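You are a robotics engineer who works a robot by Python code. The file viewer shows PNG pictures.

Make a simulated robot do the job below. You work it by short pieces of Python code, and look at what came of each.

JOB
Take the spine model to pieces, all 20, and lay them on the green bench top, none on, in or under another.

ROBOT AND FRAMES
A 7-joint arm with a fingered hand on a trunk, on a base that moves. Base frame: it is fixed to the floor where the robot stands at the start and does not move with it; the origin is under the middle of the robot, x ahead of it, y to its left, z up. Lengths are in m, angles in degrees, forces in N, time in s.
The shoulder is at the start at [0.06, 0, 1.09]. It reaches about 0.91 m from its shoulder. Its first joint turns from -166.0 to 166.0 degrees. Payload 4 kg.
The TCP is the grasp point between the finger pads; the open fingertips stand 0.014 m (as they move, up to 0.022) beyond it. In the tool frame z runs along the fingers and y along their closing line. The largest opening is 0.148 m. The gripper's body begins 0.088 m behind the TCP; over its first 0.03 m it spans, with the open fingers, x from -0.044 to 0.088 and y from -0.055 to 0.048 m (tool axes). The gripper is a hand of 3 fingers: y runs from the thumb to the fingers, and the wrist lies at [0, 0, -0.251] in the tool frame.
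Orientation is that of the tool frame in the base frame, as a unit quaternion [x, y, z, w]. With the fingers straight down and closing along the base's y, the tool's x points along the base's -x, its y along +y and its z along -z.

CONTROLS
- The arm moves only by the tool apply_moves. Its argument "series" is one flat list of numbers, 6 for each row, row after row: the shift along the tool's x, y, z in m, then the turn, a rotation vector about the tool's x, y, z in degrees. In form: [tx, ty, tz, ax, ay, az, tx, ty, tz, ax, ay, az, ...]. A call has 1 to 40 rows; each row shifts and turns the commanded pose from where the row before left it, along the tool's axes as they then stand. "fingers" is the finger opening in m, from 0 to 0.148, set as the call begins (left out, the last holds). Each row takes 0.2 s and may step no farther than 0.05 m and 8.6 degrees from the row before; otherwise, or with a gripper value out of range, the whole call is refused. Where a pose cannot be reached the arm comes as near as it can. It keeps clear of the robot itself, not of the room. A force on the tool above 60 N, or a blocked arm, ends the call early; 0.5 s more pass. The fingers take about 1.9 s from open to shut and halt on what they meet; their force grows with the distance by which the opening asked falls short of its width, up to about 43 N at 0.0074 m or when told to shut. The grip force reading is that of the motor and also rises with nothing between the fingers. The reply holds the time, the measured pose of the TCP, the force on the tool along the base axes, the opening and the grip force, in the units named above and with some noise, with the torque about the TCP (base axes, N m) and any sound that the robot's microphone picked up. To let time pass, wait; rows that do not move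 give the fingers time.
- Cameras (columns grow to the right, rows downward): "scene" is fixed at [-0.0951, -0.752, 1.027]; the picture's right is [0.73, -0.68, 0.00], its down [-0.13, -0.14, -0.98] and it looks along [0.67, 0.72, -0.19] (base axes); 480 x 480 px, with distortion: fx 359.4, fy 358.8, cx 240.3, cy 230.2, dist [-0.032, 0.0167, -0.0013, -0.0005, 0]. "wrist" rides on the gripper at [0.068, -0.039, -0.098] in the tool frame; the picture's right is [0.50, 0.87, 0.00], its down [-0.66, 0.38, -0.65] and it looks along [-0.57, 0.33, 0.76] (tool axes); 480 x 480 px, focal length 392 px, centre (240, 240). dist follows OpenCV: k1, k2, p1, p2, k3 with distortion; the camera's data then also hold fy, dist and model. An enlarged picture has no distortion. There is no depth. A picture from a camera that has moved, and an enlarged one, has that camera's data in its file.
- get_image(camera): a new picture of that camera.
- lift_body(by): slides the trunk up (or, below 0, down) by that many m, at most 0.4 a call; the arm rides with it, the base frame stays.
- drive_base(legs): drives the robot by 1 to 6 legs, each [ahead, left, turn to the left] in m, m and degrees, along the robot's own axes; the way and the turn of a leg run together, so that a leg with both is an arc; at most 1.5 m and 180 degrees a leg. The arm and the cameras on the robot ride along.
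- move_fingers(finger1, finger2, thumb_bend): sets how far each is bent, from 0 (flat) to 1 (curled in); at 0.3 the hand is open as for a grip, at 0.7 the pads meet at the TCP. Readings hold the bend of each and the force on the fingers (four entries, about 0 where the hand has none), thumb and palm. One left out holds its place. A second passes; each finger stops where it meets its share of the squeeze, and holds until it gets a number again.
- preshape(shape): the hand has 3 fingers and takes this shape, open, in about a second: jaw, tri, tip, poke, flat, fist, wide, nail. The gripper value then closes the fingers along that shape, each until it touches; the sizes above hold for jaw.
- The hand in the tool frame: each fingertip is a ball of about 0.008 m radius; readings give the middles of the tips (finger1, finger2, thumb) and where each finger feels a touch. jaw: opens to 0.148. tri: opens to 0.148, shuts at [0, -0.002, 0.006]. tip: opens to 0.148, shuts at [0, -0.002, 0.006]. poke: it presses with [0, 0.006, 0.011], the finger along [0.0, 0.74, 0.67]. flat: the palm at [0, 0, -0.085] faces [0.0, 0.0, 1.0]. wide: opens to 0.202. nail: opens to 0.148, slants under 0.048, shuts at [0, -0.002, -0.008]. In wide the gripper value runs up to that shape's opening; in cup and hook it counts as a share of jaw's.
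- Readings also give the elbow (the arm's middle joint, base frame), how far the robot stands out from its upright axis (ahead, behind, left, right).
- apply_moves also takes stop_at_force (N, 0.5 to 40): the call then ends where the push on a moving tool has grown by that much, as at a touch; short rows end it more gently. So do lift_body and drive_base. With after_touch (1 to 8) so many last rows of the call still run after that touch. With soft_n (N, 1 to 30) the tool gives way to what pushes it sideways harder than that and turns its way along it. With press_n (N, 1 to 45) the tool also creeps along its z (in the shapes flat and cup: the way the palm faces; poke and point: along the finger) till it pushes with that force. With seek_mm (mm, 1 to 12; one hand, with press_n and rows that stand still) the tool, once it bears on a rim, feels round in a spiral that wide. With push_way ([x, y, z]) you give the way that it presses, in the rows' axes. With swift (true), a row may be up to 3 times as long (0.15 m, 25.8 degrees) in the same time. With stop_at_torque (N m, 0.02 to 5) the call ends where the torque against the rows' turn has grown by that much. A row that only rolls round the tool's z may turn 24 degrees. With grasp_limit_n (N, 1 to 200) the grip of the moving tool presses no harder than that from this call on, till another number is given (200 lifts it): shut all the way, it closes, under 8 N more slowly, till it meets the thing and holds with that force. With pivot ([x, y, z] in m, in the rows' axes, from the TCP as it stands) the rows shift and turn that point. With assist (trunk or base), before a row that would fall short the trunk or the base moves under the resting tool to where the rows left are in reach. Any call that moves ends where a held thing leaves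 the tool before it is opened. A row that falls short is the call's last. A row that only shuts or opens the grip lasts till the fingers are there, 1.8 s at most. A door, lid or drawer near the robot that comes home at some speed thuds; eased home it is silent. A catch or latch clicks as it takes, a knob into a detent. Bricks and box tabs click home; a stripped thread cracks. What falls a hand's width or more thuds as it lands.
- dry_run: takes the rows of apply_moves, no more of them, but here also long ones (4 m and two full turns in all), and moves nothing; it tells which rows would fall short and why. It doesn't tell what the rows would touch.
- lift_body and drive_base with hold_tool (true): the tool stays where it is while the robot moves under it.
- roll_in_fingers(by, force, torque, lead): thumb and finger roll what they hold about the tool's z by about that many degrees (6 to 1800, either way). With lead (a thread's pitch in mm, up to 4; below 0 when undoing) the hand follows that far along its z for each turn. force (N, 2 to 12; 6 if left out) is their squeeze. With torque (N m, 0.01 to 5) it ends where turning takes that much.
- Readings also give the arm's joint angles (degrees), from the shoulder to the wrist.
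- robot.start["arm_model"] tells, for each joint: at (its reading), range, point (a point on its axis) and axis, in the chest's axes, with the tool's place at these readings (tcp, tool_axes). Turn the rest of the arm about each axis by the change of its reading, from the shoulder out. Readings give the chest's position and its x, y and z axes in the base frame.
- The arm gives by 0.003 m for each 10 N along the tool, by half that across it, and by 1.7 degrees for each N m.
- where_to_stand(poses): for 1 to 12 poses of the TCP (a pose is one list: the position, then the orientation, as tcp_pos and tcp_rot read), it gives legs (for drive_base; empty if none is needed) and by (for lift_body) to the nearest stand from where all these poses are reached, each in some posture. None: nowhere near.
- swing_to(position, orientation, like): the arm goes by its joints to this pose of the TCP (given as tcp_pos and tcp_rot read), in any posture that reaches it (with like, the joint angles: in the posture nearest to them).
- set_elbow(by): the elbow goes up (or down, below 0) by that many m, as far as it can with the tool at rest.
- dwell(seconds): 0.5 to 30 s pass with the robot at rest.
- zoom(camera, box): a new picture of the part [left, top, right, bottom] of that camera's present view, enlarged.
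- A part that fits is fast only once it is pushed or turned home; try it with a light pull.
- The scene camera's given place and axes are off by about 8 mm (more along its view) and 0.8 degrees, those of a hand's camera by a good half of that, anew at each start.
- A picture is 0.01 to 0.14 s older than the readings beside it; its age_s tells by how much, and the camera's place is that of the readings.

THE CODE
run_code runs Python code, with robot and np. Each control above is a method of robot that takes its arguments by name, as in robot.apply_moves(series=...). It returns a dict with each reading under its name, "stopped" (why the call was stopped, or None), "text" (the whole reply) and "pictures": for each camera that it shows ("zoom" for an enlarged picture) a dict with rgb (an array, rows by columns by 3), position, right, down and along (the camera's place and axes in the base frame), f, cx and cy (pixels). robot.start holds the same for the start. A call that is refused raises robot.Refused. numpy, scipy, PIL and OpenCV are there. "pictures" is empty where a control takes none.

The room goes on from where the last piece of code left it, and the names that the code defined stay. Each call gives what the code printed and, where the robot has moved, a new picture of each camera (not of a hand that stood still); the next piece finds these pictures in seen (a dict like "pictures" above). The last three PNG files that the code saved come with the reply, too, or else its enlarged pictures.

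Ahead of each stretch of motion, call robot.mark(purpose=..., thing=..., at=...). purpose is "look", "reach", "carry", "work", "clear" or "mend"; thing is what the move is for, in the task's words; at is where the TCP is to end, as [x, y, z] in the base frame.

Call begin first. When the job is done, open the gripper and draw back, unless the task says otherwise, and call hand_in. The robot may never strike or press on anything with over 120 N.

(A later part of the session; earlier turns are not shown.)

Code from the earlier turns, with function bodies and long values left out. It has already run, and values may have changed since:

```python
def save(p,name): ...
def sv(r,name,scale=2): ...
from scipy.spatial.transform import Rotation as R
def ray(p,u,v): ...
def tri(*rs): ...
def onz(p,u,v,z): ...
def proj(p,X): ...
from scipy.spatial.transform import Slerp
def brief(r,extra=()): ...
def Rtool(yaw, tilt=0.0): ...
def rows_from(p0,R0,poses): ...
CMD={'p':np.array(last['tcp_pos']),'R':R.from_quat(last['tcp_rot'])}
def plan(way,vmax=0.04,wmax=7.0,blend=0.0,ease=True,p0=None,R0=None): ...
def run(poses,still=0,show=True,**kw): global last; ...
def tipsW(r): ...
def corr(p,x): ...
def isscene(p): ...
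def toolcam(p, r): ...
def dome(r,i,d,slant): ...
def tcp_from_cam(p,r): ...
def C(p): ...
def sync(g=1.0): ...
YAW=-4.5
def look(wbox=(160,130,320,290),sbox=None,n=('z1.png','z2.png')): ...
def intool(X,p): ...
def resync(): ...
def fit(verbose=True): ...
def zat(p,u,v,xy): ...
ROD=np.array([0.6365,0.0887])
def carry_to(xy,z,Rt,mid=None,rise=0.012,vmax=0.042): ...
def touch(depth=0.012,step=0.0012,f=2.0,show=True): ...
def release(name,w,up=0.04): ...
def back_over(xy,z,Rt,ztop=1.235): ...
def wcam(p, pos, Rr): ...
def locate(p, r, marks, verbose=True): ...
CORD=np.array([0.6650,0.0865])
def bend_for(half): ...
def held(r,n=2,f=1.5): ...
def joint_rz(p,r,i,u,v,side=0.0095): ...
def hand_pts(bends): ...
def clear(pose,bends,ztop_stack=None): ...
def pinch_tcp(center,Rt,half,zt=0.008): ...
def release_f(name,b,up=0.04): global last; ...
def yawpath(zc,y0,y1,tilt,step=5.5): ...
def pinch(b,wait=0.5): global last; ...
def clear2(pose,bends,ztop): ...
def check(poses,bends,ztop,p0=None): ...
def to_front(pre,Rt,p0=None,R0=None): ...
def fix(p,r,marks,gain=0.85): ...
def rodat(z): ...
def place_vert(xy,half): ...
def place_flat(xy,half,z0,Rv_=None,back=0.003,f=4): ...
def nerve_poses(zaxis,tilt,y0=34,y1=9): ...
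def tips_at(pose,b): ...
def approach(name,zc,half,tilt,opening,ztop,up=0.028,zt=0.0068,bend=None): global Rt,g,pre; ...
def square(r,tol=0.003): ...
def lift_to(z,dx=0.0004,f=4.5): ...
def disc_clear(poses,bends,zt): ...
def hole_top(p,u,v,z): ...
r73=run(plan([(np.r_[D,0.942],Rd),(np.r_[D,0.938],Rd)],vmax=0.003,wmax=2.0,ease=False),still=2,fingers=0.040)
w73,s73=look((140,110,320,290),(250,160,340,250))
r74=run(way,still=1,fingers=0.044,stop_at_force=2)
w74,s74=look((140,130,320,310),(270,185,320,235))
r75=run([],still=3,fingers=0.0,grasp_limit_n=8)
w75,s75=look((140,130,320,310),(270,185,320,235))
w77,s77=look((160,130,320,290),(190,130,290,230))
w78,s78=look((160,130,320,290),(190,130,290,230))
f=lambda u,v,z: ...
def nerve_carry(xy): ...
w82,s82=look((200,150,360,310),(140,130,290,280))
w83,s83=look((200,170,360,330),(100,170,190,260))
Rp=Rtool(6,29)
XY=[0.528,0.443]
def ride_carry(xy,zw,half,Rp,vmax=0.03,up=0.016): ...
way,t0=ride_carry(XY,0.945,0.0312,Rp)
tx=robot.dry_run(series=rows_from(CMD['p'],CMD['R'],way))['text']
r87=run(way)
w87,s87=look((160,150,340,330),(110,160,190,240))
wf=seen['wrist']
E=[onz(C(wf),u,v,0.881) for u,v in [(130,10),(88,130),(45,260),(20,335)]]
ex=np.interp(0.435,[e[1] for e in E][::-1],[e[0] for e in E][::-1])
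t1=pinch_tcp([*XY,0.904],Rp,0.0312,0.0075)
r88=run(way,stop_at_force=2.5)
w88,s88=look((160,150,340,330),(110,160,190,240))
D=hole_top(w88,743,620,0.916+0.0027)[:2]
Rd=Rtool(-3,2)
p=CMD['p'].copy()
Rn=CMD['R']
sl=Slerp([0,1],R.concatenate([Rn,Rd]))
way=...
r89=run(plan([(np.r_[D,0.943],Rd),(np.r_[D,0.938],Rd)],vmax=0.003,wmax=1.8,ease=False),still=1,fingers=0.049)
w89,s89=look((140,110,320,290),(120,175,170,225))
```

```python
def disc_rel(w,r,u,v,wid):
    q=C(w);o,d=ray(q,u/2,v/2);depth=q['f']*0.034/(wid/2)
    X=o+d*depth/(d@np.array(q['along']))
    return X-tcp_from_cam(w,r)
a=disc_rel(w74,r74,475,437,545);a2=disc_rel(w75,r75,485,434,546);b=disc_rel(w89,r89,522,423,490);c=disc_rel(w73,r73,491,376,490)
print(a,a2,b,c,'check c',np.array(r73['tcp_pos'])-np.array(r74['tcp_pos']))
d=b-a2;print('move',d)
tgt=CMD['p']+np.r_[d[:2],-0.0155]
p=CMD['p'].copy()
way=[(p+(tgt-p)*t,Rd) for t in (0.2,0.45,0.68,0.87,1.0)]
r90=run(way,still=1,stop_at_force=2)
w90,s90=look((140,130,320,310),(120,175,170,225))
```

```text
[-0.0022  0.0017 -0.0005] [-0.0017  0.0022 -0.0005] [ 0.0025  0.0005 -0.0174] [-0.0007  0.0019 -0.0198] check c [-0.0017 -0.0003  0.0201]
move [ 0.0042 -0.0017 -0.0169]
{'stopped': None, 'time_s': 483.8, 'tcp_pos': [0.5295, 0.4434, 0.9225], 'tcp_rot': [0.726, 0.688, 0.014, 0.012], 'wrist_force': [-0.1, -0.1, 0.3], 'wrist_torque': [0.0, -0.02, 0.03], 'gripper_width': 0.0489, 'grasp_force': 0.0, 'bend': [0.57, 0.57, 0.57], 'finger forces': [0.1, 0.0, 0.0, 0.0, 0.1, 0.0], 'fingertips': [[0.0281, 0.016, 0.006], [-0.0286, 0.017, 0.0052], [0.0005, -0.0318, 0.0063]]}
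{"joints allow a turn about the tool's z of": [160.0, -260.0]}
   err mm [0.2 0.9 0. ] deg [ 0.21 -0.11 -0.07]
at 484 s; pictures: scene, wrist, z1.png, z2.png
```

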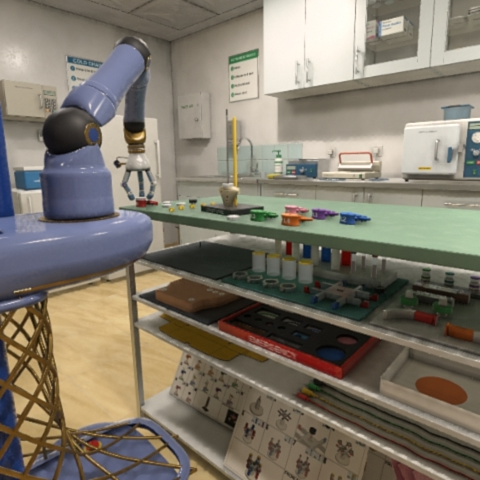

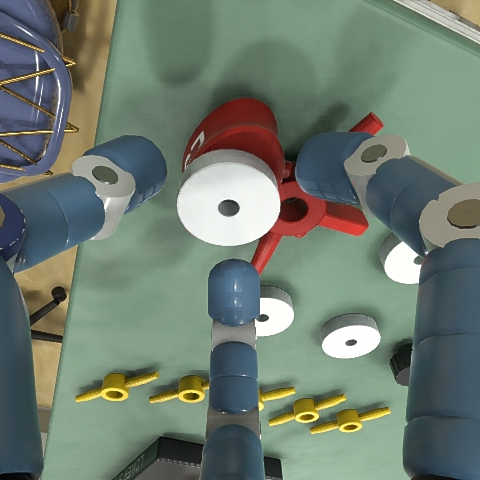

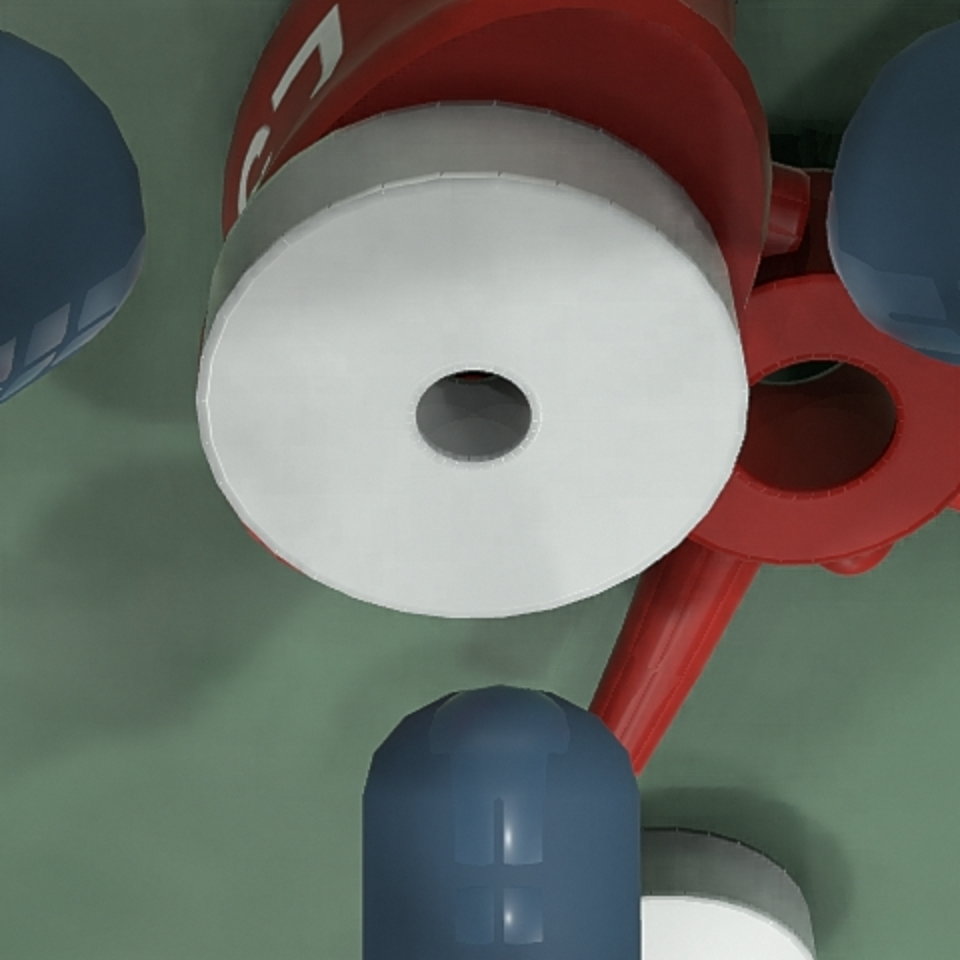

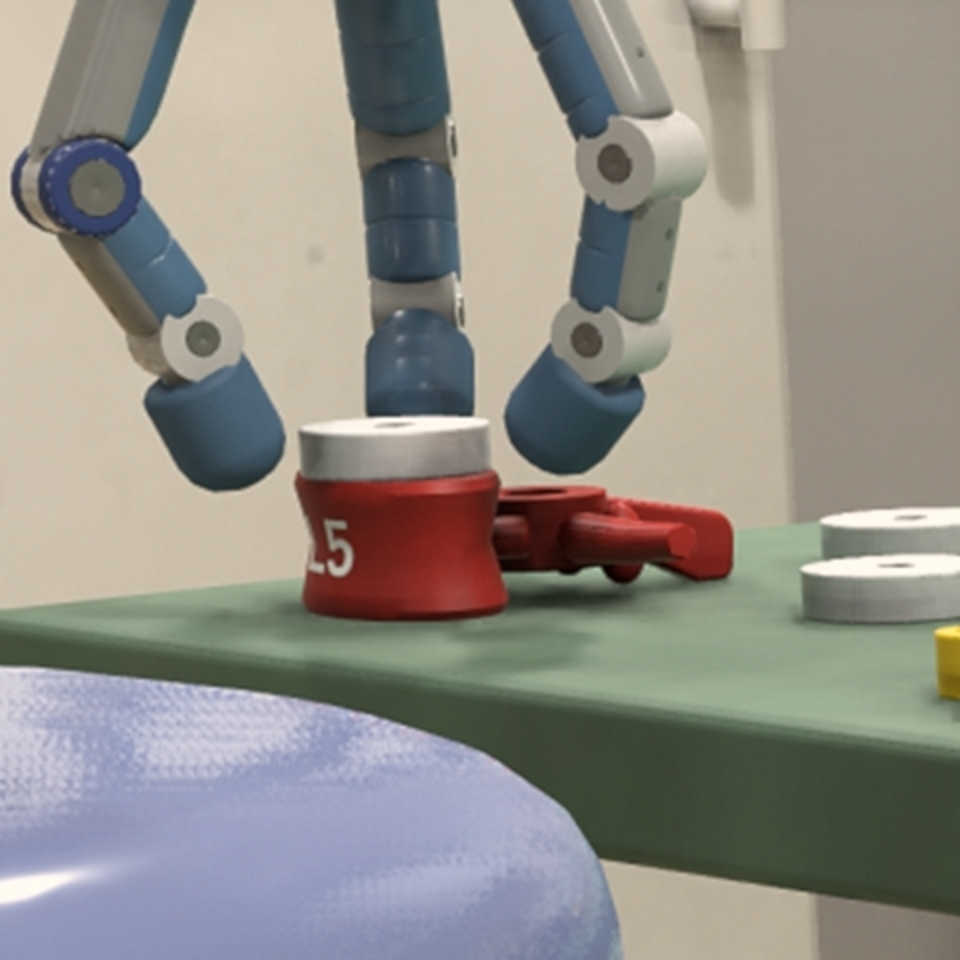

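```python
b=disc_rel(w90,r90,473,415,552);print(b-a2)
r=run([(CMD['p']+[-0.0005,0.0005,-0.0014],Rd)],stop_at_force=2,show=False)
r91=run([],still=3,fingers=0.0,grasp_limit_n=8)
w91,s91=look((140,130,320,310),(120,175,170,225))
```

```text
[-0.001   0.0009  0.0007]
{'stopped': None, 'time_s': 486.0, 'tcp_pos': [0.5282, 0.444, 0.9205], 'tcp_rot': [0.726, 0.688, 0.014, 0.012], 'wrist_force': [-0.2, -0.3, 0.3], 'wrist_torque': [0.02, 0.02, -0.02], 'gripper_width': 0.0312, 'grasp_force': 8.3, 'bend': [0.62, 0.61, 0.62], 'finger forces': [6.4, 5.9, 0.0, 0.1, 6.2, 0.1], 'fingertips': [[0.0202, 0.0116, 0.0046], [-0.0208, 0.0116, 0.0048], [-0.0004, -0.0213, 0.0042]]}
{'mean force': [0.08, 0.17, 0.08], 'touch': [[0.0151, 0.0093, 0.006], [-0.0162, 0.0093, 0.0067], [-0.001, -0.0144, 0.0058]], "joints allow a turn about the tool's z of": [160.0, -260.0]}
   err mm [-0.6  1.  -0.6] deg [ 0.21 -0.11 -0.07]
at 486 s; pictures: scene, wrist, z1.png, z2.png
```

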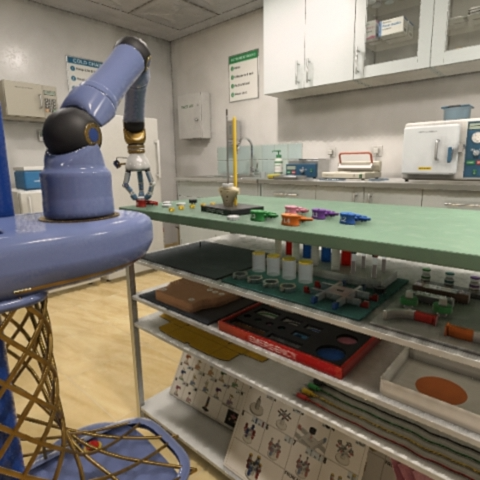

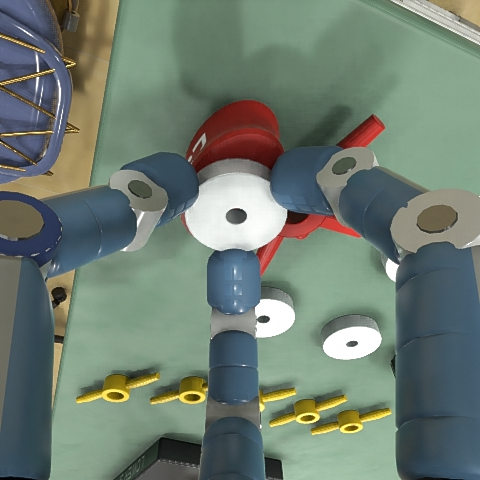

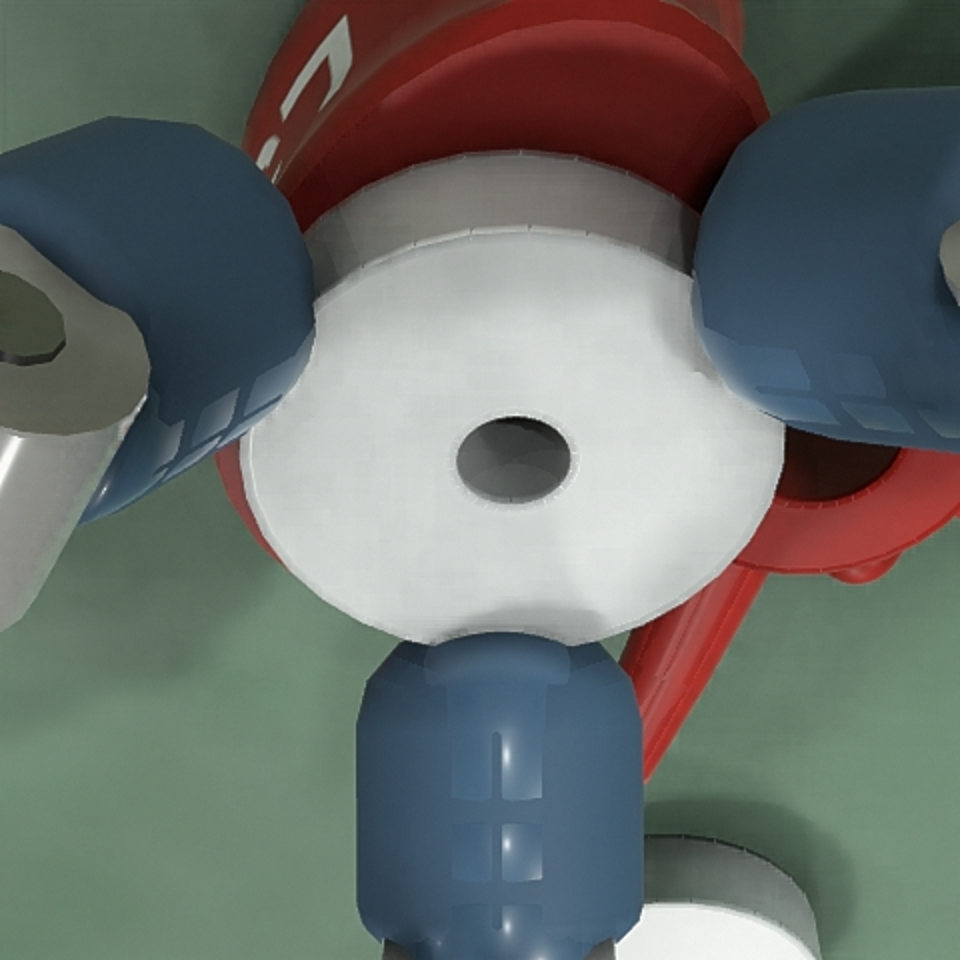

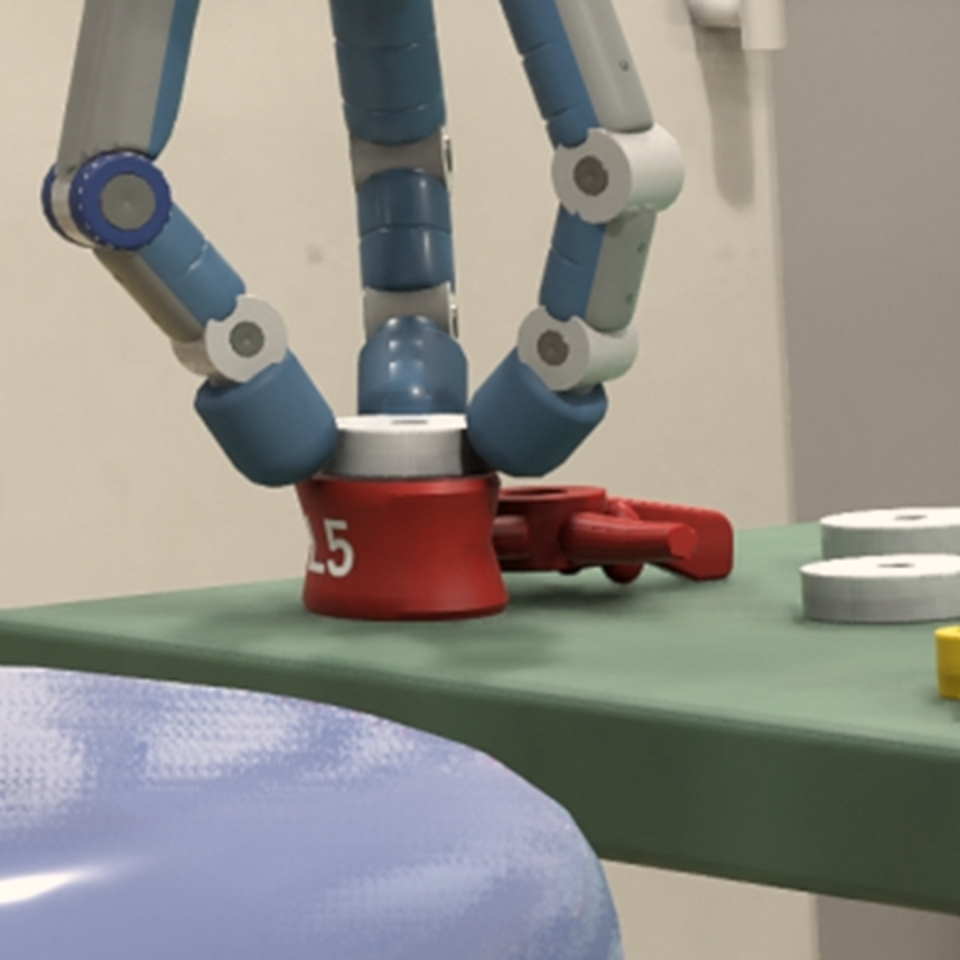

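```python
S=np.array([0.527,0.342]);R22=Rtool(22,0)
robot.mark(purpose='carry',thing='fifth disc',at=[0.527,0.342,0.895])
p=CMD['p'].copy()
r=run([(p+[0,0,0.003],Rd),(p+[0,0,0.009],Rd),(p+[0,-0.001,0.014],Rd)])
w92,s92=look(None,(120,175,170,225))
```

```text
{'stopped': None, 'time_s': 486.9, 'tcp_pos': [0.5262, 0.442, 0.935], 'tcp_rot': [0.726, 0.688, 0.015, 0.013], 'wrist_force': [0.2, -0.4, 0.9], 'wrist_torque': [0.03, 0.03, 0.0], 'gripper_width': 0.0312, 'grasp_force': 8.5, 'bend': [0.62, 0.61, 0.62], 'finger forces': [6.4, 5.7, 0.0, 0.0, 6.2, 0.0], 'fingertips': [[0.0202, 0.0116, 0.0046], [-0.0208, 0.0116, 0.0048], [-0.0004, -0.0213, 0.0042]]}
{'touch': [[0.0148, 0.0087, 0.0059], [-0.0158, 0.011, 0.0056], [-0.0015, -0.0159, 0.0052]], "joints allow a turn about the tool's z of": [160.0, -260.0]}
   err mm [-2.6  0.  -0.1] deg [ 0.21 -0.27 -0.07]
at 487 s; pictures: scene, wrist, z2.png
```

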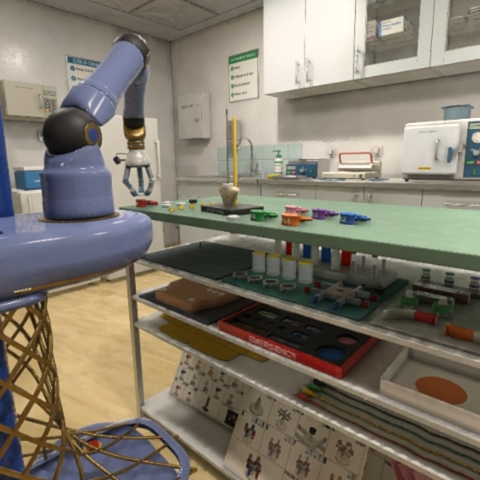

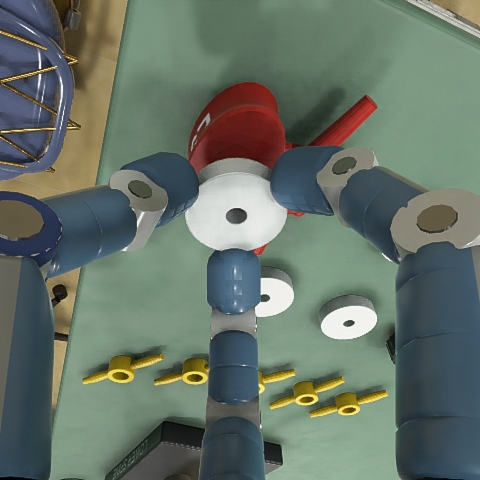

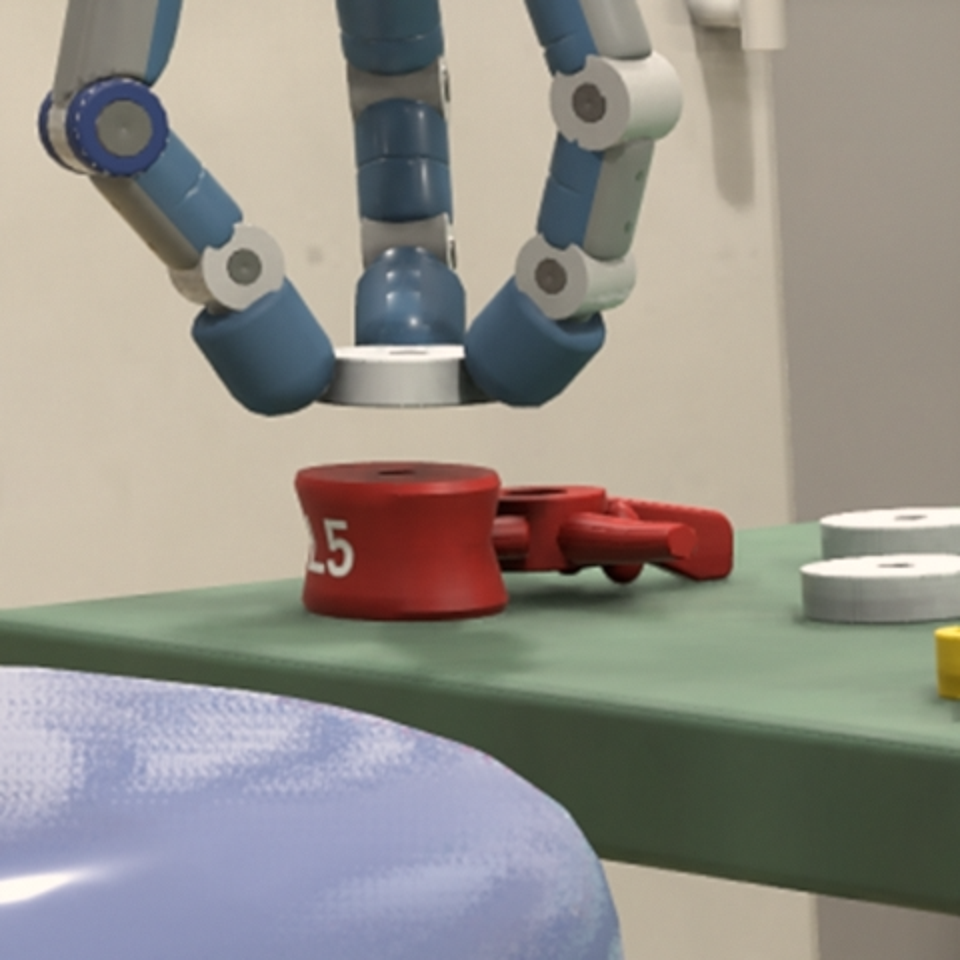

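```python
p=CMD['p'].copy();sl=Slerp([0,1],R.concatenate([CMD['R'],R22]))
way=plan([(p+[0,-0.015,0.005],sl(0.1)),([0.527,0.355,0.938],sl(0.9)),(np.r_[S,0.925],R22),(np.r_[S,0.913],R22)],vmax=0.018,wmax=6,blend=0.008)
r=run(way)
if held(r):
    t1=np.r_[S,0.901]
    r93=run(plan([(t1,R22)],vmax=0.0035,ease=False)+[(t1-[0,0,d],R22) for d in np.arange(1,10)*0.0011],stop_at_force=2)
w93,s93=look((60,60,420,420),(205,165,255,215))
```

```text
{'stopped': None, 'time_s': 489.0, 'tcp_pos': [0.5263, 0.3436, 0.9128], 'tcp_rot': [0.561, 0.828, -0.001, -0.001], 'wrist_force': [1.0, 0.4, -0.5], 'wrist_torque': [-0.03, 0.0, 0.0], 'gripper_width': 0.0314, 'grasp_force': 7.6, 'bend': [0.62, 0.61, 0.62], 'finger forces': [6.3, 6.4, 0.0, 0.1, 6.3, 0.0], 'fingertips': [[0.0202, 0.0116, 0.0046], [-0.0208, 0.0116, 0.0048], [-0.0004, -0.0213, 0.0042]]}
{'touch': [[0.015, 0.009, 0.0068], [-0.0161, 0.0087, 0.0071], [-0.0008, -0.0151, 0.006]], "joints allow a turn about the tool's z of": [200.0, -240.0]}
   err mm [-0.7  1.6 -0.2] deg [-0.03  0.16 -0.24]
{'stopped': "stopped in row 12: the force on the tool changed by as much as was asked; the commanded pose now lies on the row's line, as far along as the tool got", 'time_s': 491.8, 'tcp_pos': [0.5271, 0.3417, 0.8945], 'tcp_rot': [0.561, 0.828, -0.001, 0.0], 'wrist_force': [0.4, 0.2, 1.1], 'wrist_torque': [0.03, -0.02, 0.02], 'gripper_width': 0.0319, 'grasp_force': 8.3, 'bend': [0.62, 0.62, 0.62], 'finger forces': [6.9, 7.4, 0.0, 0.0, 6.6, 0.0], 'fingertips': [[0.0202, 0.0116, 0.0046], [-0.0208, 0.0116, 0.0048], [-0.0004, -0.0213, 0.0042]]}
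{'touch': [[0.0151, 0.0088, 0.0059], [-0.0163, 0.01, 0.0054], [-0.0008, -0.0156, 0.0061]], "joints allow a turn about the tool's z of": [200.0, -240.0], 'stopped in row 12': "the force on the tool changed by as much as was asked; the commanded pose now lies on the row's line, as far along as the tool got"}
   err mm [ 0.1 -0.3  3.4] deg [-0.09  0.06 -0.24]
at 492 s; pictures: scene, wrist, z1.png, z2.png
```

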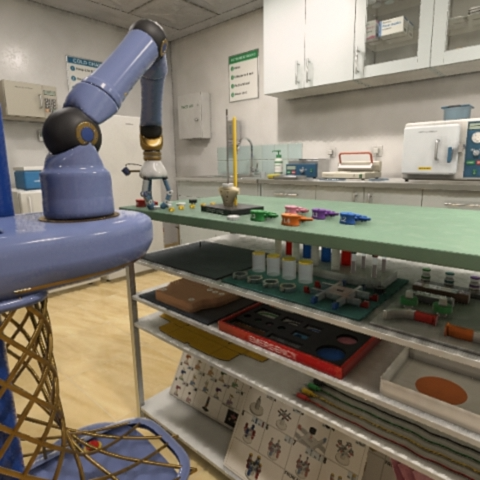

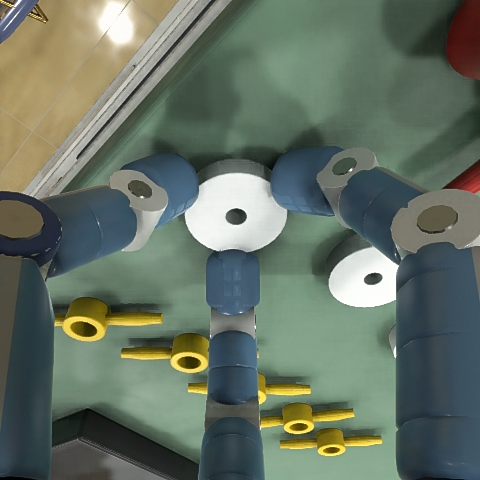

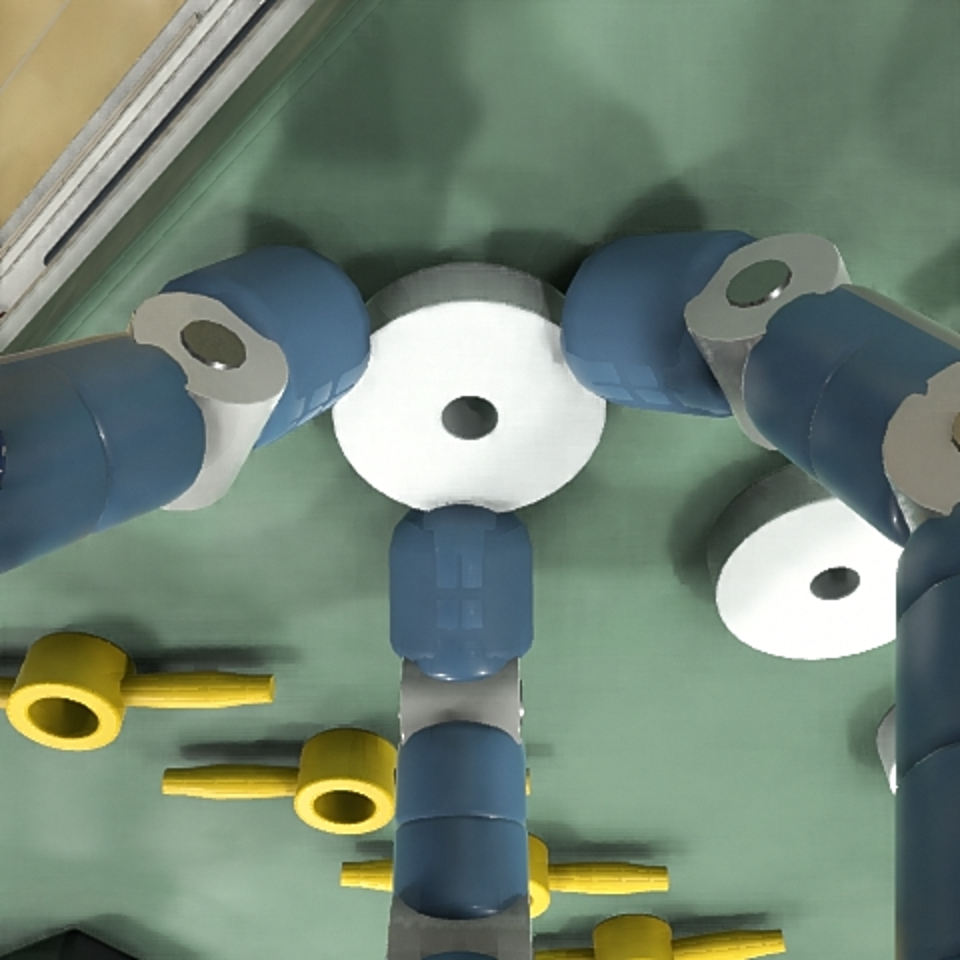

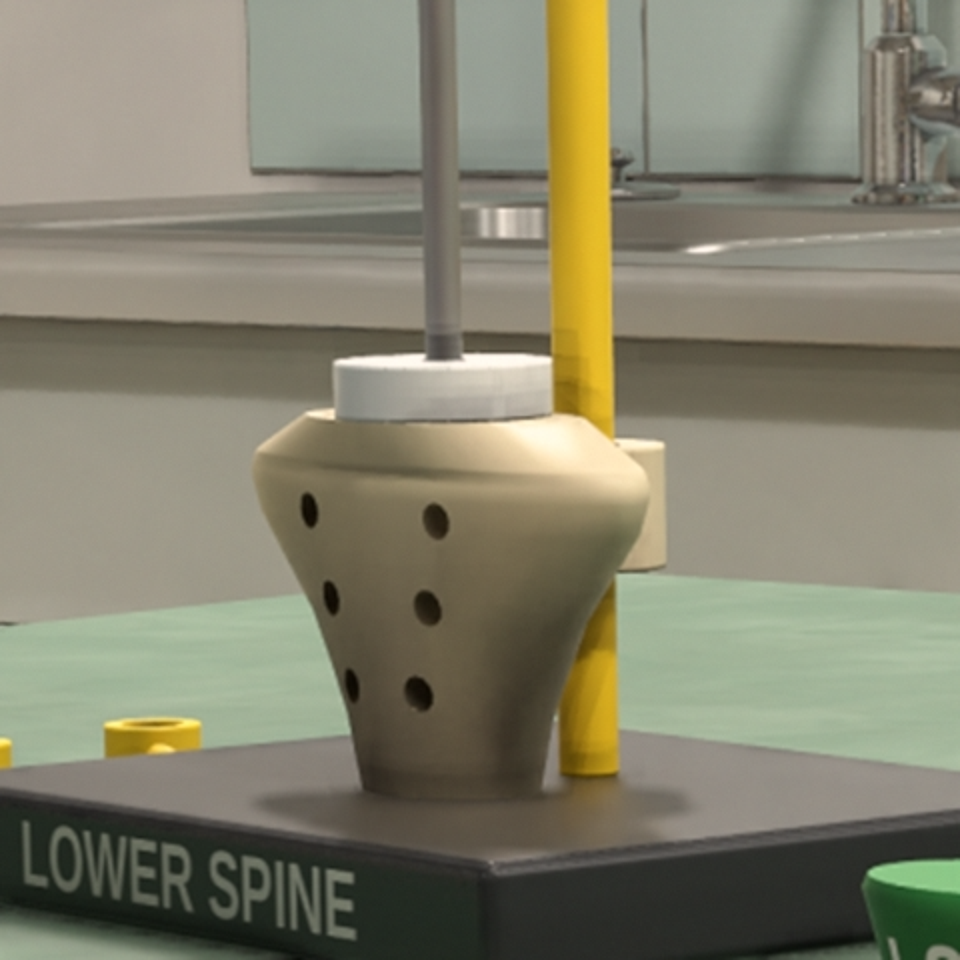

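```python
def mod(X):
    d=np.array(X[:2])-ROD;c,s=np.cos(np.radians(YAW)),np.sin(np.radians(YAW));return np.array([c*d[0]+s*d[1],-s*d[0]+c*d[1]])
for nm,u,v in [('top',445,418),('wide',450,472),('foot',453,790),('disc top',443,359),('collar top',600,445),('collar bot',600,566)]:
    print(nm,zat(s93,u,v,ROD if 'collar' not in nm else CORD)[2]-0.0027)
f83=lambda u,v,z:onz(C(w83),(u-200)*3,(v-170)*3,z)
f82=lambda u,v,z:onz(C(w82),(u-200)*3,(v-150)*3,z)
f78=lambda u,v,z:onz(C(w78),(u-160)*3,(v-130)*3,z)
f77=lambda u,v,z:onz(C(w77),(u-160)*3,(v-130)*3,z)
for z in (0.950,0.9527):
    print(z,[np.round(mod(q)*1000,1).tolist() for q in (f83(312,60,z),f83(319,75,z),f83(193,251,z),f83(181,240,z),f82(320,46,z),f82(207,229,z),f78(56,224,z),f77(25,170,z))])
    print(' front',[np.round(mod(q)*1000,1).tolist() for q in (f83(262,95,z),f83(230,135,z),f83(205,175,z),f83(190,215,z))])
print('top rim',[np.round(mod(onz(C(w82),u/2,v/2,0.9612))*1000,1).tolist() for u,v in [(100,280),(110,340),(140,392),(118,200)]])
```

```text
top 0.9611503322708941
wide 0.9525271675128526
foot 0.9012939549689919
disc top 0.9705364185439433
collar top 0.9553586814483906
collar bot 0.9356819393952075
0.95 [[-0.0, 46.8], [6.6, 43.5], [3.7, -55.0], [-6.5, -47.7], [0.1, 47.2], [4.3, -54.1], [-0.6, -51.8], [3.2, -51.6]]
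 front [[-10.5, 29.5], [-13.4, 11.3], [-13.9, -8.7], [-9.7, -31.2]]
0.9527 [[-2.4, 47.4], [4.1, 44.1], [1.2, -51.9], [-8.7, -44.8], [-2.3, 47.6], [1.8, -51.5], [-3.4, -49.0], [0.4, -50.5]]
 front [[-12.6, 30.5], [-15.5, 12.8], [-15.9, -6.7], [-11.8, -28.7]]
top rim [[-11.9, -22.5], [-7.8, -28.1], [-2.2, -33.0], [-14.5, -15.1]]
at 492 s; pictures: none, as the robot has not moved
```

```python
release('fifth disc',0.046,up=0.035)
TS=28;Rt=Rtool(YAW,TS)
e=np.array([np.cos(np.radians(YAW)),np.sin(np.radians(YAW)),0])
cen=np.r_[ROD,0.9495-0.026*np.sin(np.radians(TS))]-0.010*e
g=cen-Rt.apply([0,0,0.0065]);pre=g+[-0.03,0.002,0.034];print(g)
p=CMD['p'].copy();Rn=CMD['R'];sl=Slerp([0,1],R.concatenate([Rn,Rt]))
way=plan([(p+[0,-0.01,0.025],sl(0.05)),([0.535,0.22,0.985],sl(0.5)),(pre+[-0.035,0.03,0.012],sl(0.95)),(pre+[-0.014,0,0.006],Rt),(pre,Rt)],blend=0.014,vmax=0.032,wmax=6)
b=check(way,(0.387,)*3,0.9705);print(clear2((g,Rt),(0.387,0.387,0.55),0.9705),clear2((g,Rt),(0.46,0.46,0.655),0.9705))
mid=g+(pre-g)*0.5
check([(mid,Rt)],(0.387,)*3,0.9705,(pre,Rt))
assert min(v[0] for v in b.values())>12
robot.mark(purpose='reach',thing='sacrum',at=[float(v) for v in g])
r=run(way,fingers=0.115,show=False,grasp_limit_n=14)
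r94=run(plan([(mid,Rt)],vmax=0.005,ease=False),still=1,stop_at_force=2.5)
print(tipsW(r94))
w94,s94=look((160,100,400,340),(190,150,270,230))
```

```text
[0.6235 0.0897 0.943 ]
clear mm {'rod': (37.6, 'palm', 10), 'cord': (56.0, 'f1_2tip', 10), 'body': (29.5, 'f1_2tip', 10), 'proc': (87.7, 'f1_2tip', 10), 'sacrum': (22.5, 'f1_2tip', 10), 'plate': (33.1, 'th_2tip', 10), 'table': (37.8, '', 0)}
{'rod': (7.6, 'palm'), 'cord': (34.2, 'palm'), 'body': (21.7, 'th_2tip'), 'proc': (15.0, 'f1_2tip'), 'sacrum': (10.5, 'f2_2'), 'plate': (12.1, 'th_2tip'), 'table': (31.1, '')} {'rod': (7.6, 'palm'), 'cord': (34.2, 'palm'), 'body': (-0.6, 'th_2tip'), 'proc': (20.3, 'f1_2tip'), 'sacrum': (-10.0, 'th_2tip'), 'plate': (21.2, 'th_2tip'), 'table': (40.2, '')}
clear mm {'rod': (22.6, 'palm', 0), 'cord': (48.8, 'f1_2tip', 0), 'body': (25.2, 'f1_2tip', 0), 'proc': (47.0, 'f1_2tip', 0), 'sacrum': (9.2, 'f2_2tip', 0), 'plate': (14.9, 'th_2tip', 0), 'table': (33.9, '', 0)}
{'stopped': None, 'time_s': 498.1, 'tcp_pos': [0.6078, 0.0907, 0.9599], 'tcp_rot': [0.713, 0.659, 0.163, 0.177], 'wrist_force': [1.1, 0.9, 0.0], 'wrist_torque': [-0.01, -0.02, -0.03], 'gripper_width': 0.1133, 'grasp_force': 0.1, 'bend': [0.39, 0.39, 0.4], 'finger forces': [0.0, 0.0, 0.0, 0.0, 0.0, 0.0], 'fingertips': [[0.0576, 0.0334, 0.006], [-0.0558, 0.0317, 0.0053], [-0.0002, -0.0643, 0.0058]]}
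{"joints allow a turn about the tool's z of": [220.0, -250.0]}
   err mm [-0.7 -0.  -0.1] deg [-0.04  0.16 -0.02]
[[0.6446 0.1456 0.9701]
 [0.6338 0.0327 0.9701]
 [0.5538 0.0947 0.9247]]
at 498 s; pictures: scene, wrist, z1.png, z2.png
```

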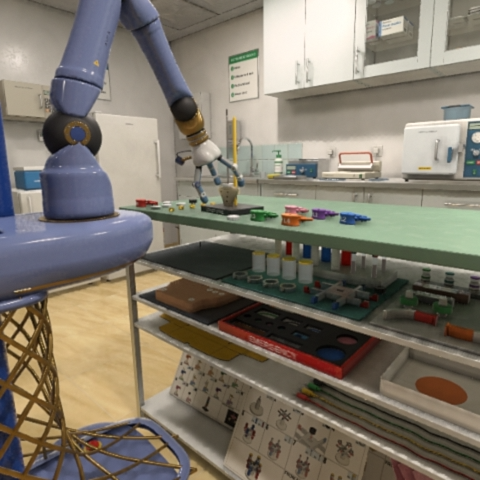

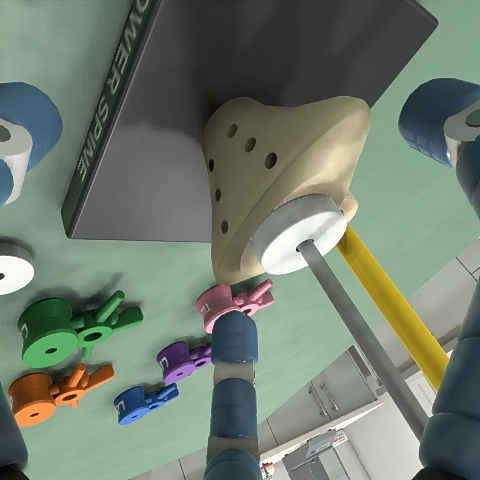

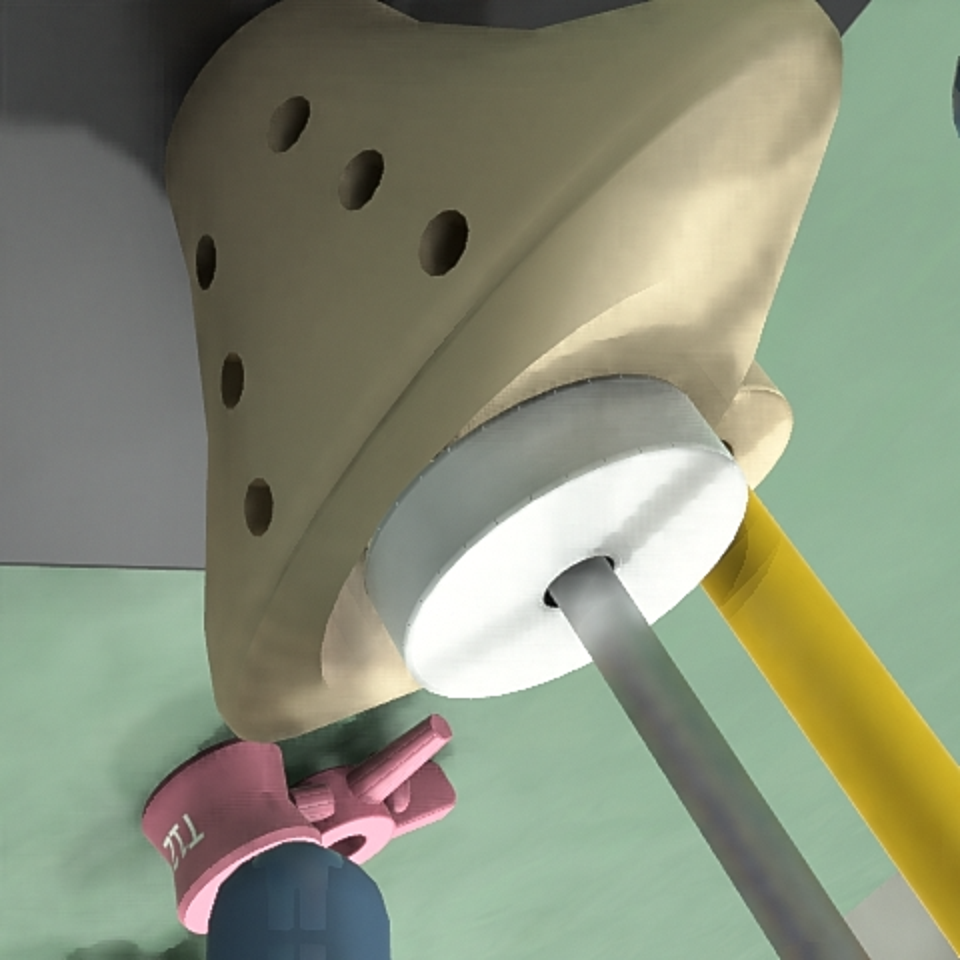

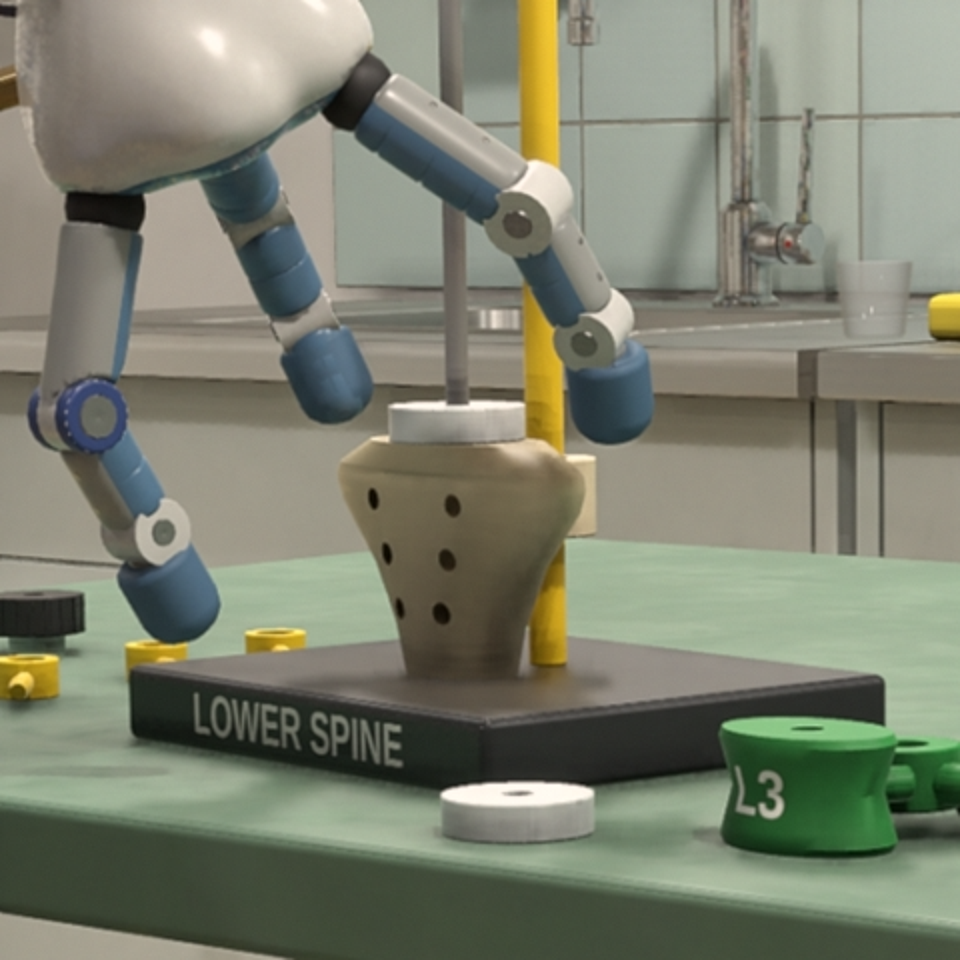

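```python
fix(w94,r94,[(rodat(0.9695),580,577)],0.7)
last=robot.move_fingers(thumb_bend=0.55)
r95=run(plan([(g,Rt)],vmax=0.005,ease=False),still=1,stop_at_force=2.5)
print(tipsW(r95))
w95,s95=look((140,100,400,360),(195,160,265,230))
```

```text
tcp [0.6084 0.09   0.9602] shift [ 0.1504 -0.0109  0.2655] res [0.1 0.1]
e [-0.0041 -0.3971  0.0278]
{'stopped': None, 'time_s': 500.7, 'tcp_pos': [0.6238, 0.0901, 0.9438], 'tcp_rot': [0.713, 0.659, 0.163, 0.177], 'wrist_force': [-1.2, -0.2, 0.1], 'wrist_torque': [-0.04, 0.01, 0.01], 'gripper_width': 0.0735, 'grasp_force': 0.0, 'bend': [0.39, 0.39, 0.55], 'finger forces': [0.1, 0.0, 0.1, 0.0, 0.0, 0.0], 'fingertips': [[0.0576, 0.0334, 0.006], [-0.0558, 0.0317, 0.0053], [0.0001, -0.0348, 0.0065]]}
{"joints allow a turn about the tool's z of": [230.0, -250.0]}
   err mm [0.3 0.4 0.8] deg [-0.04  0.16 -0.02]
[[0.6606 0.145  0.954 ]
 [0.6498 0.0321 0.954 ]
 [0.5962 0.0924 0.9218]]
at 501 s; pictures: scene, wrist, z1.png, z2.png
```

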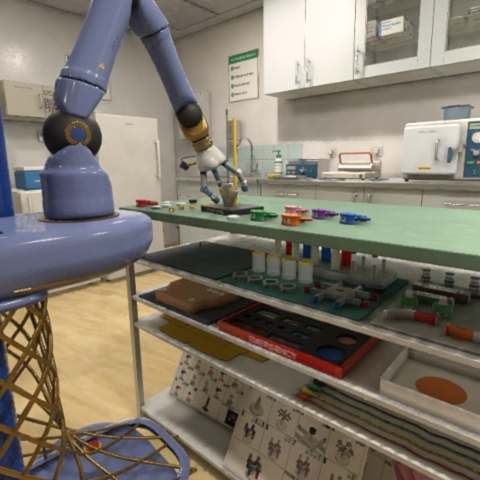

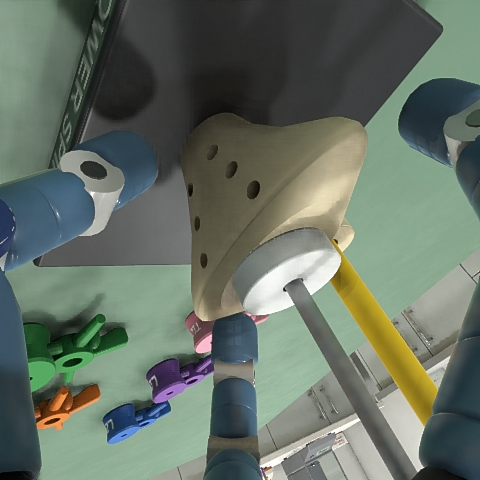

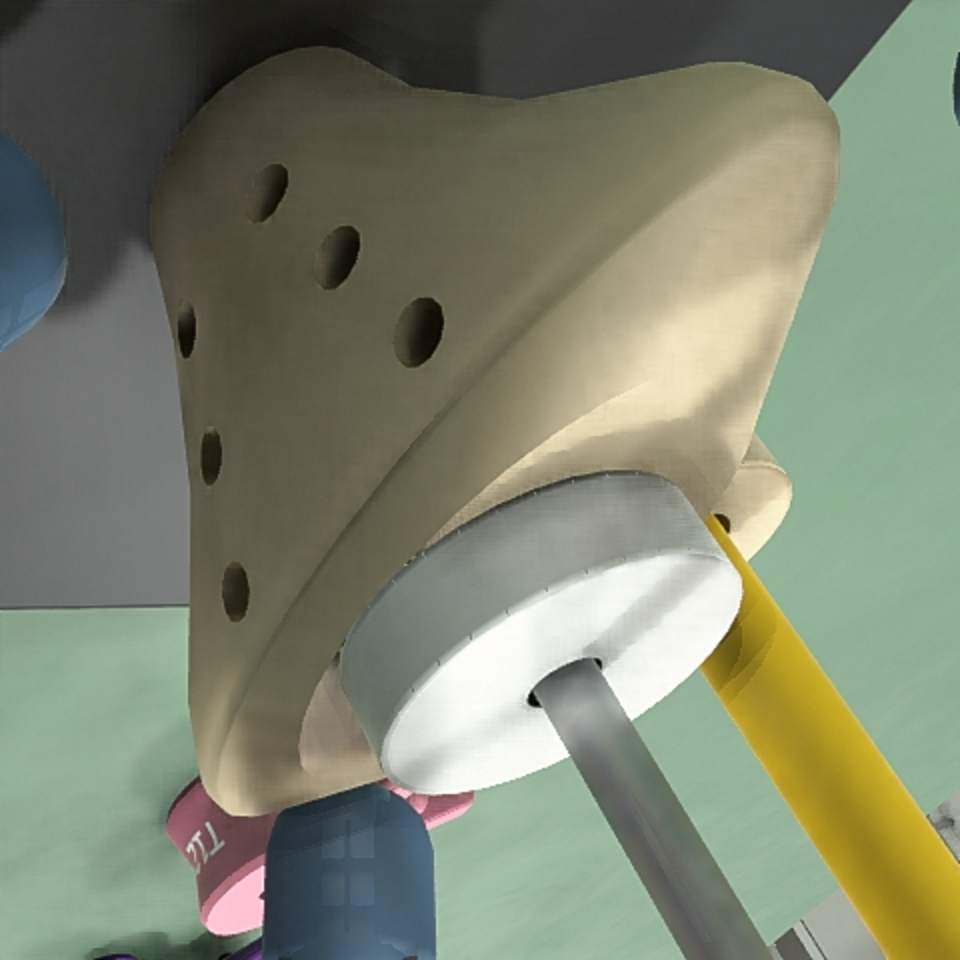

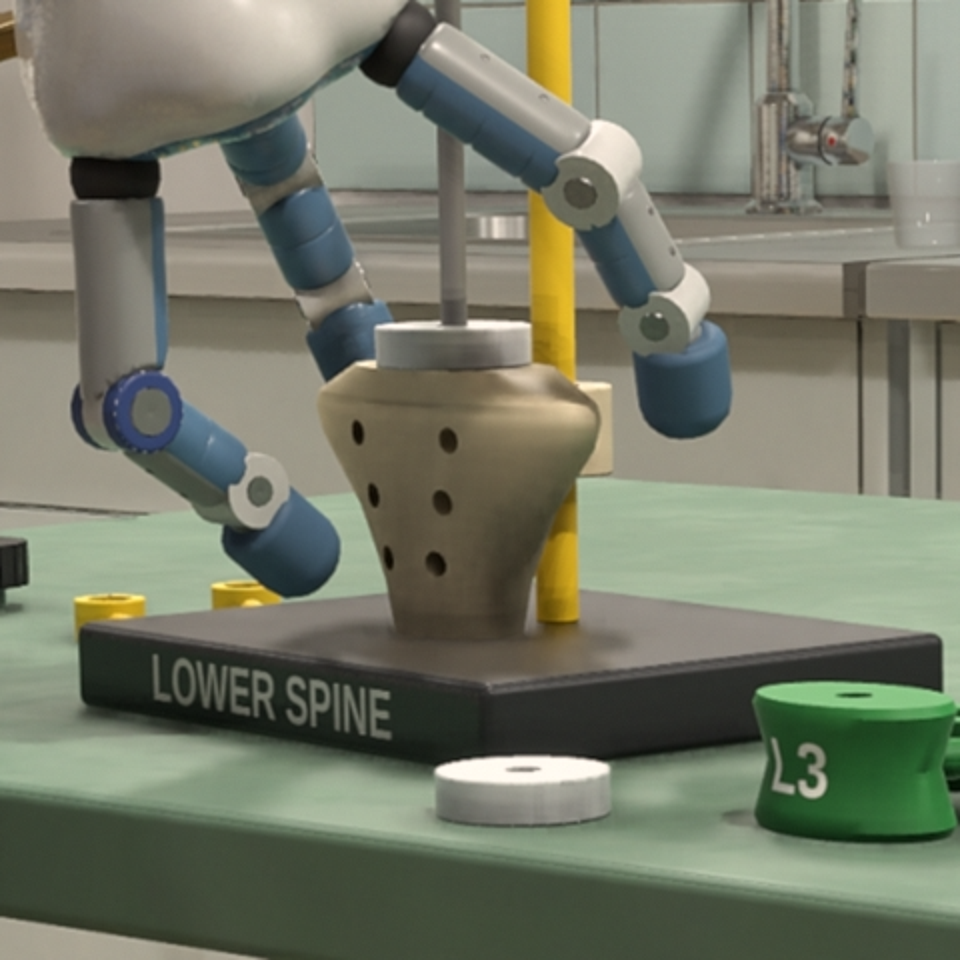

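```python
r96=robot.move_fingers(finger1=0.55,finger2=0.55,thumb_bend=0.72);last=r96;brief(r96);print(tipsW(r96))
w96,s96=look((140,100,400,360),(195,160,265,230))
```

```text
{'stopped': None, 'time_s': 502.0, 'tcp_pos': [0.6256, 0.0902, 0.9445], 'tcp_rot': [0.713, 0.659, 0.163, 0.177], 'wrist_force': [2.7, -0.7, 1.2], 'wrist_torque': [0.01, 0.06, -0.03], 'gripper_width': 0.043, 'grasp_force': 8.9, 'bend': [0.48, 0.47, 0.68], 'finger forces': [5.4, 5.9, 0.1, 0.0, 5.8, 0.0], 'fingertips': [[0.0416, 0.0261, 0.0073], [-0.0417, 0.0256, 0.0074], [-0.0004, -0.0145, 0.0069]]}
{'mean force': [2.33, -0.27, 0.21], 'touch': [[0.0399, 0.0211, 0.0032], [-0.0399, 0.0217, 0.0042], [-0.0004, -0.0087, 0.0097]]}
[[0.6553 0.1296 0.9502]
 [0.6483 0.0466 0.9499]
 [0.616  0.0905 0.9316]]
at 502 s; pictures: scene, wrist, z1.png, z2.png
```

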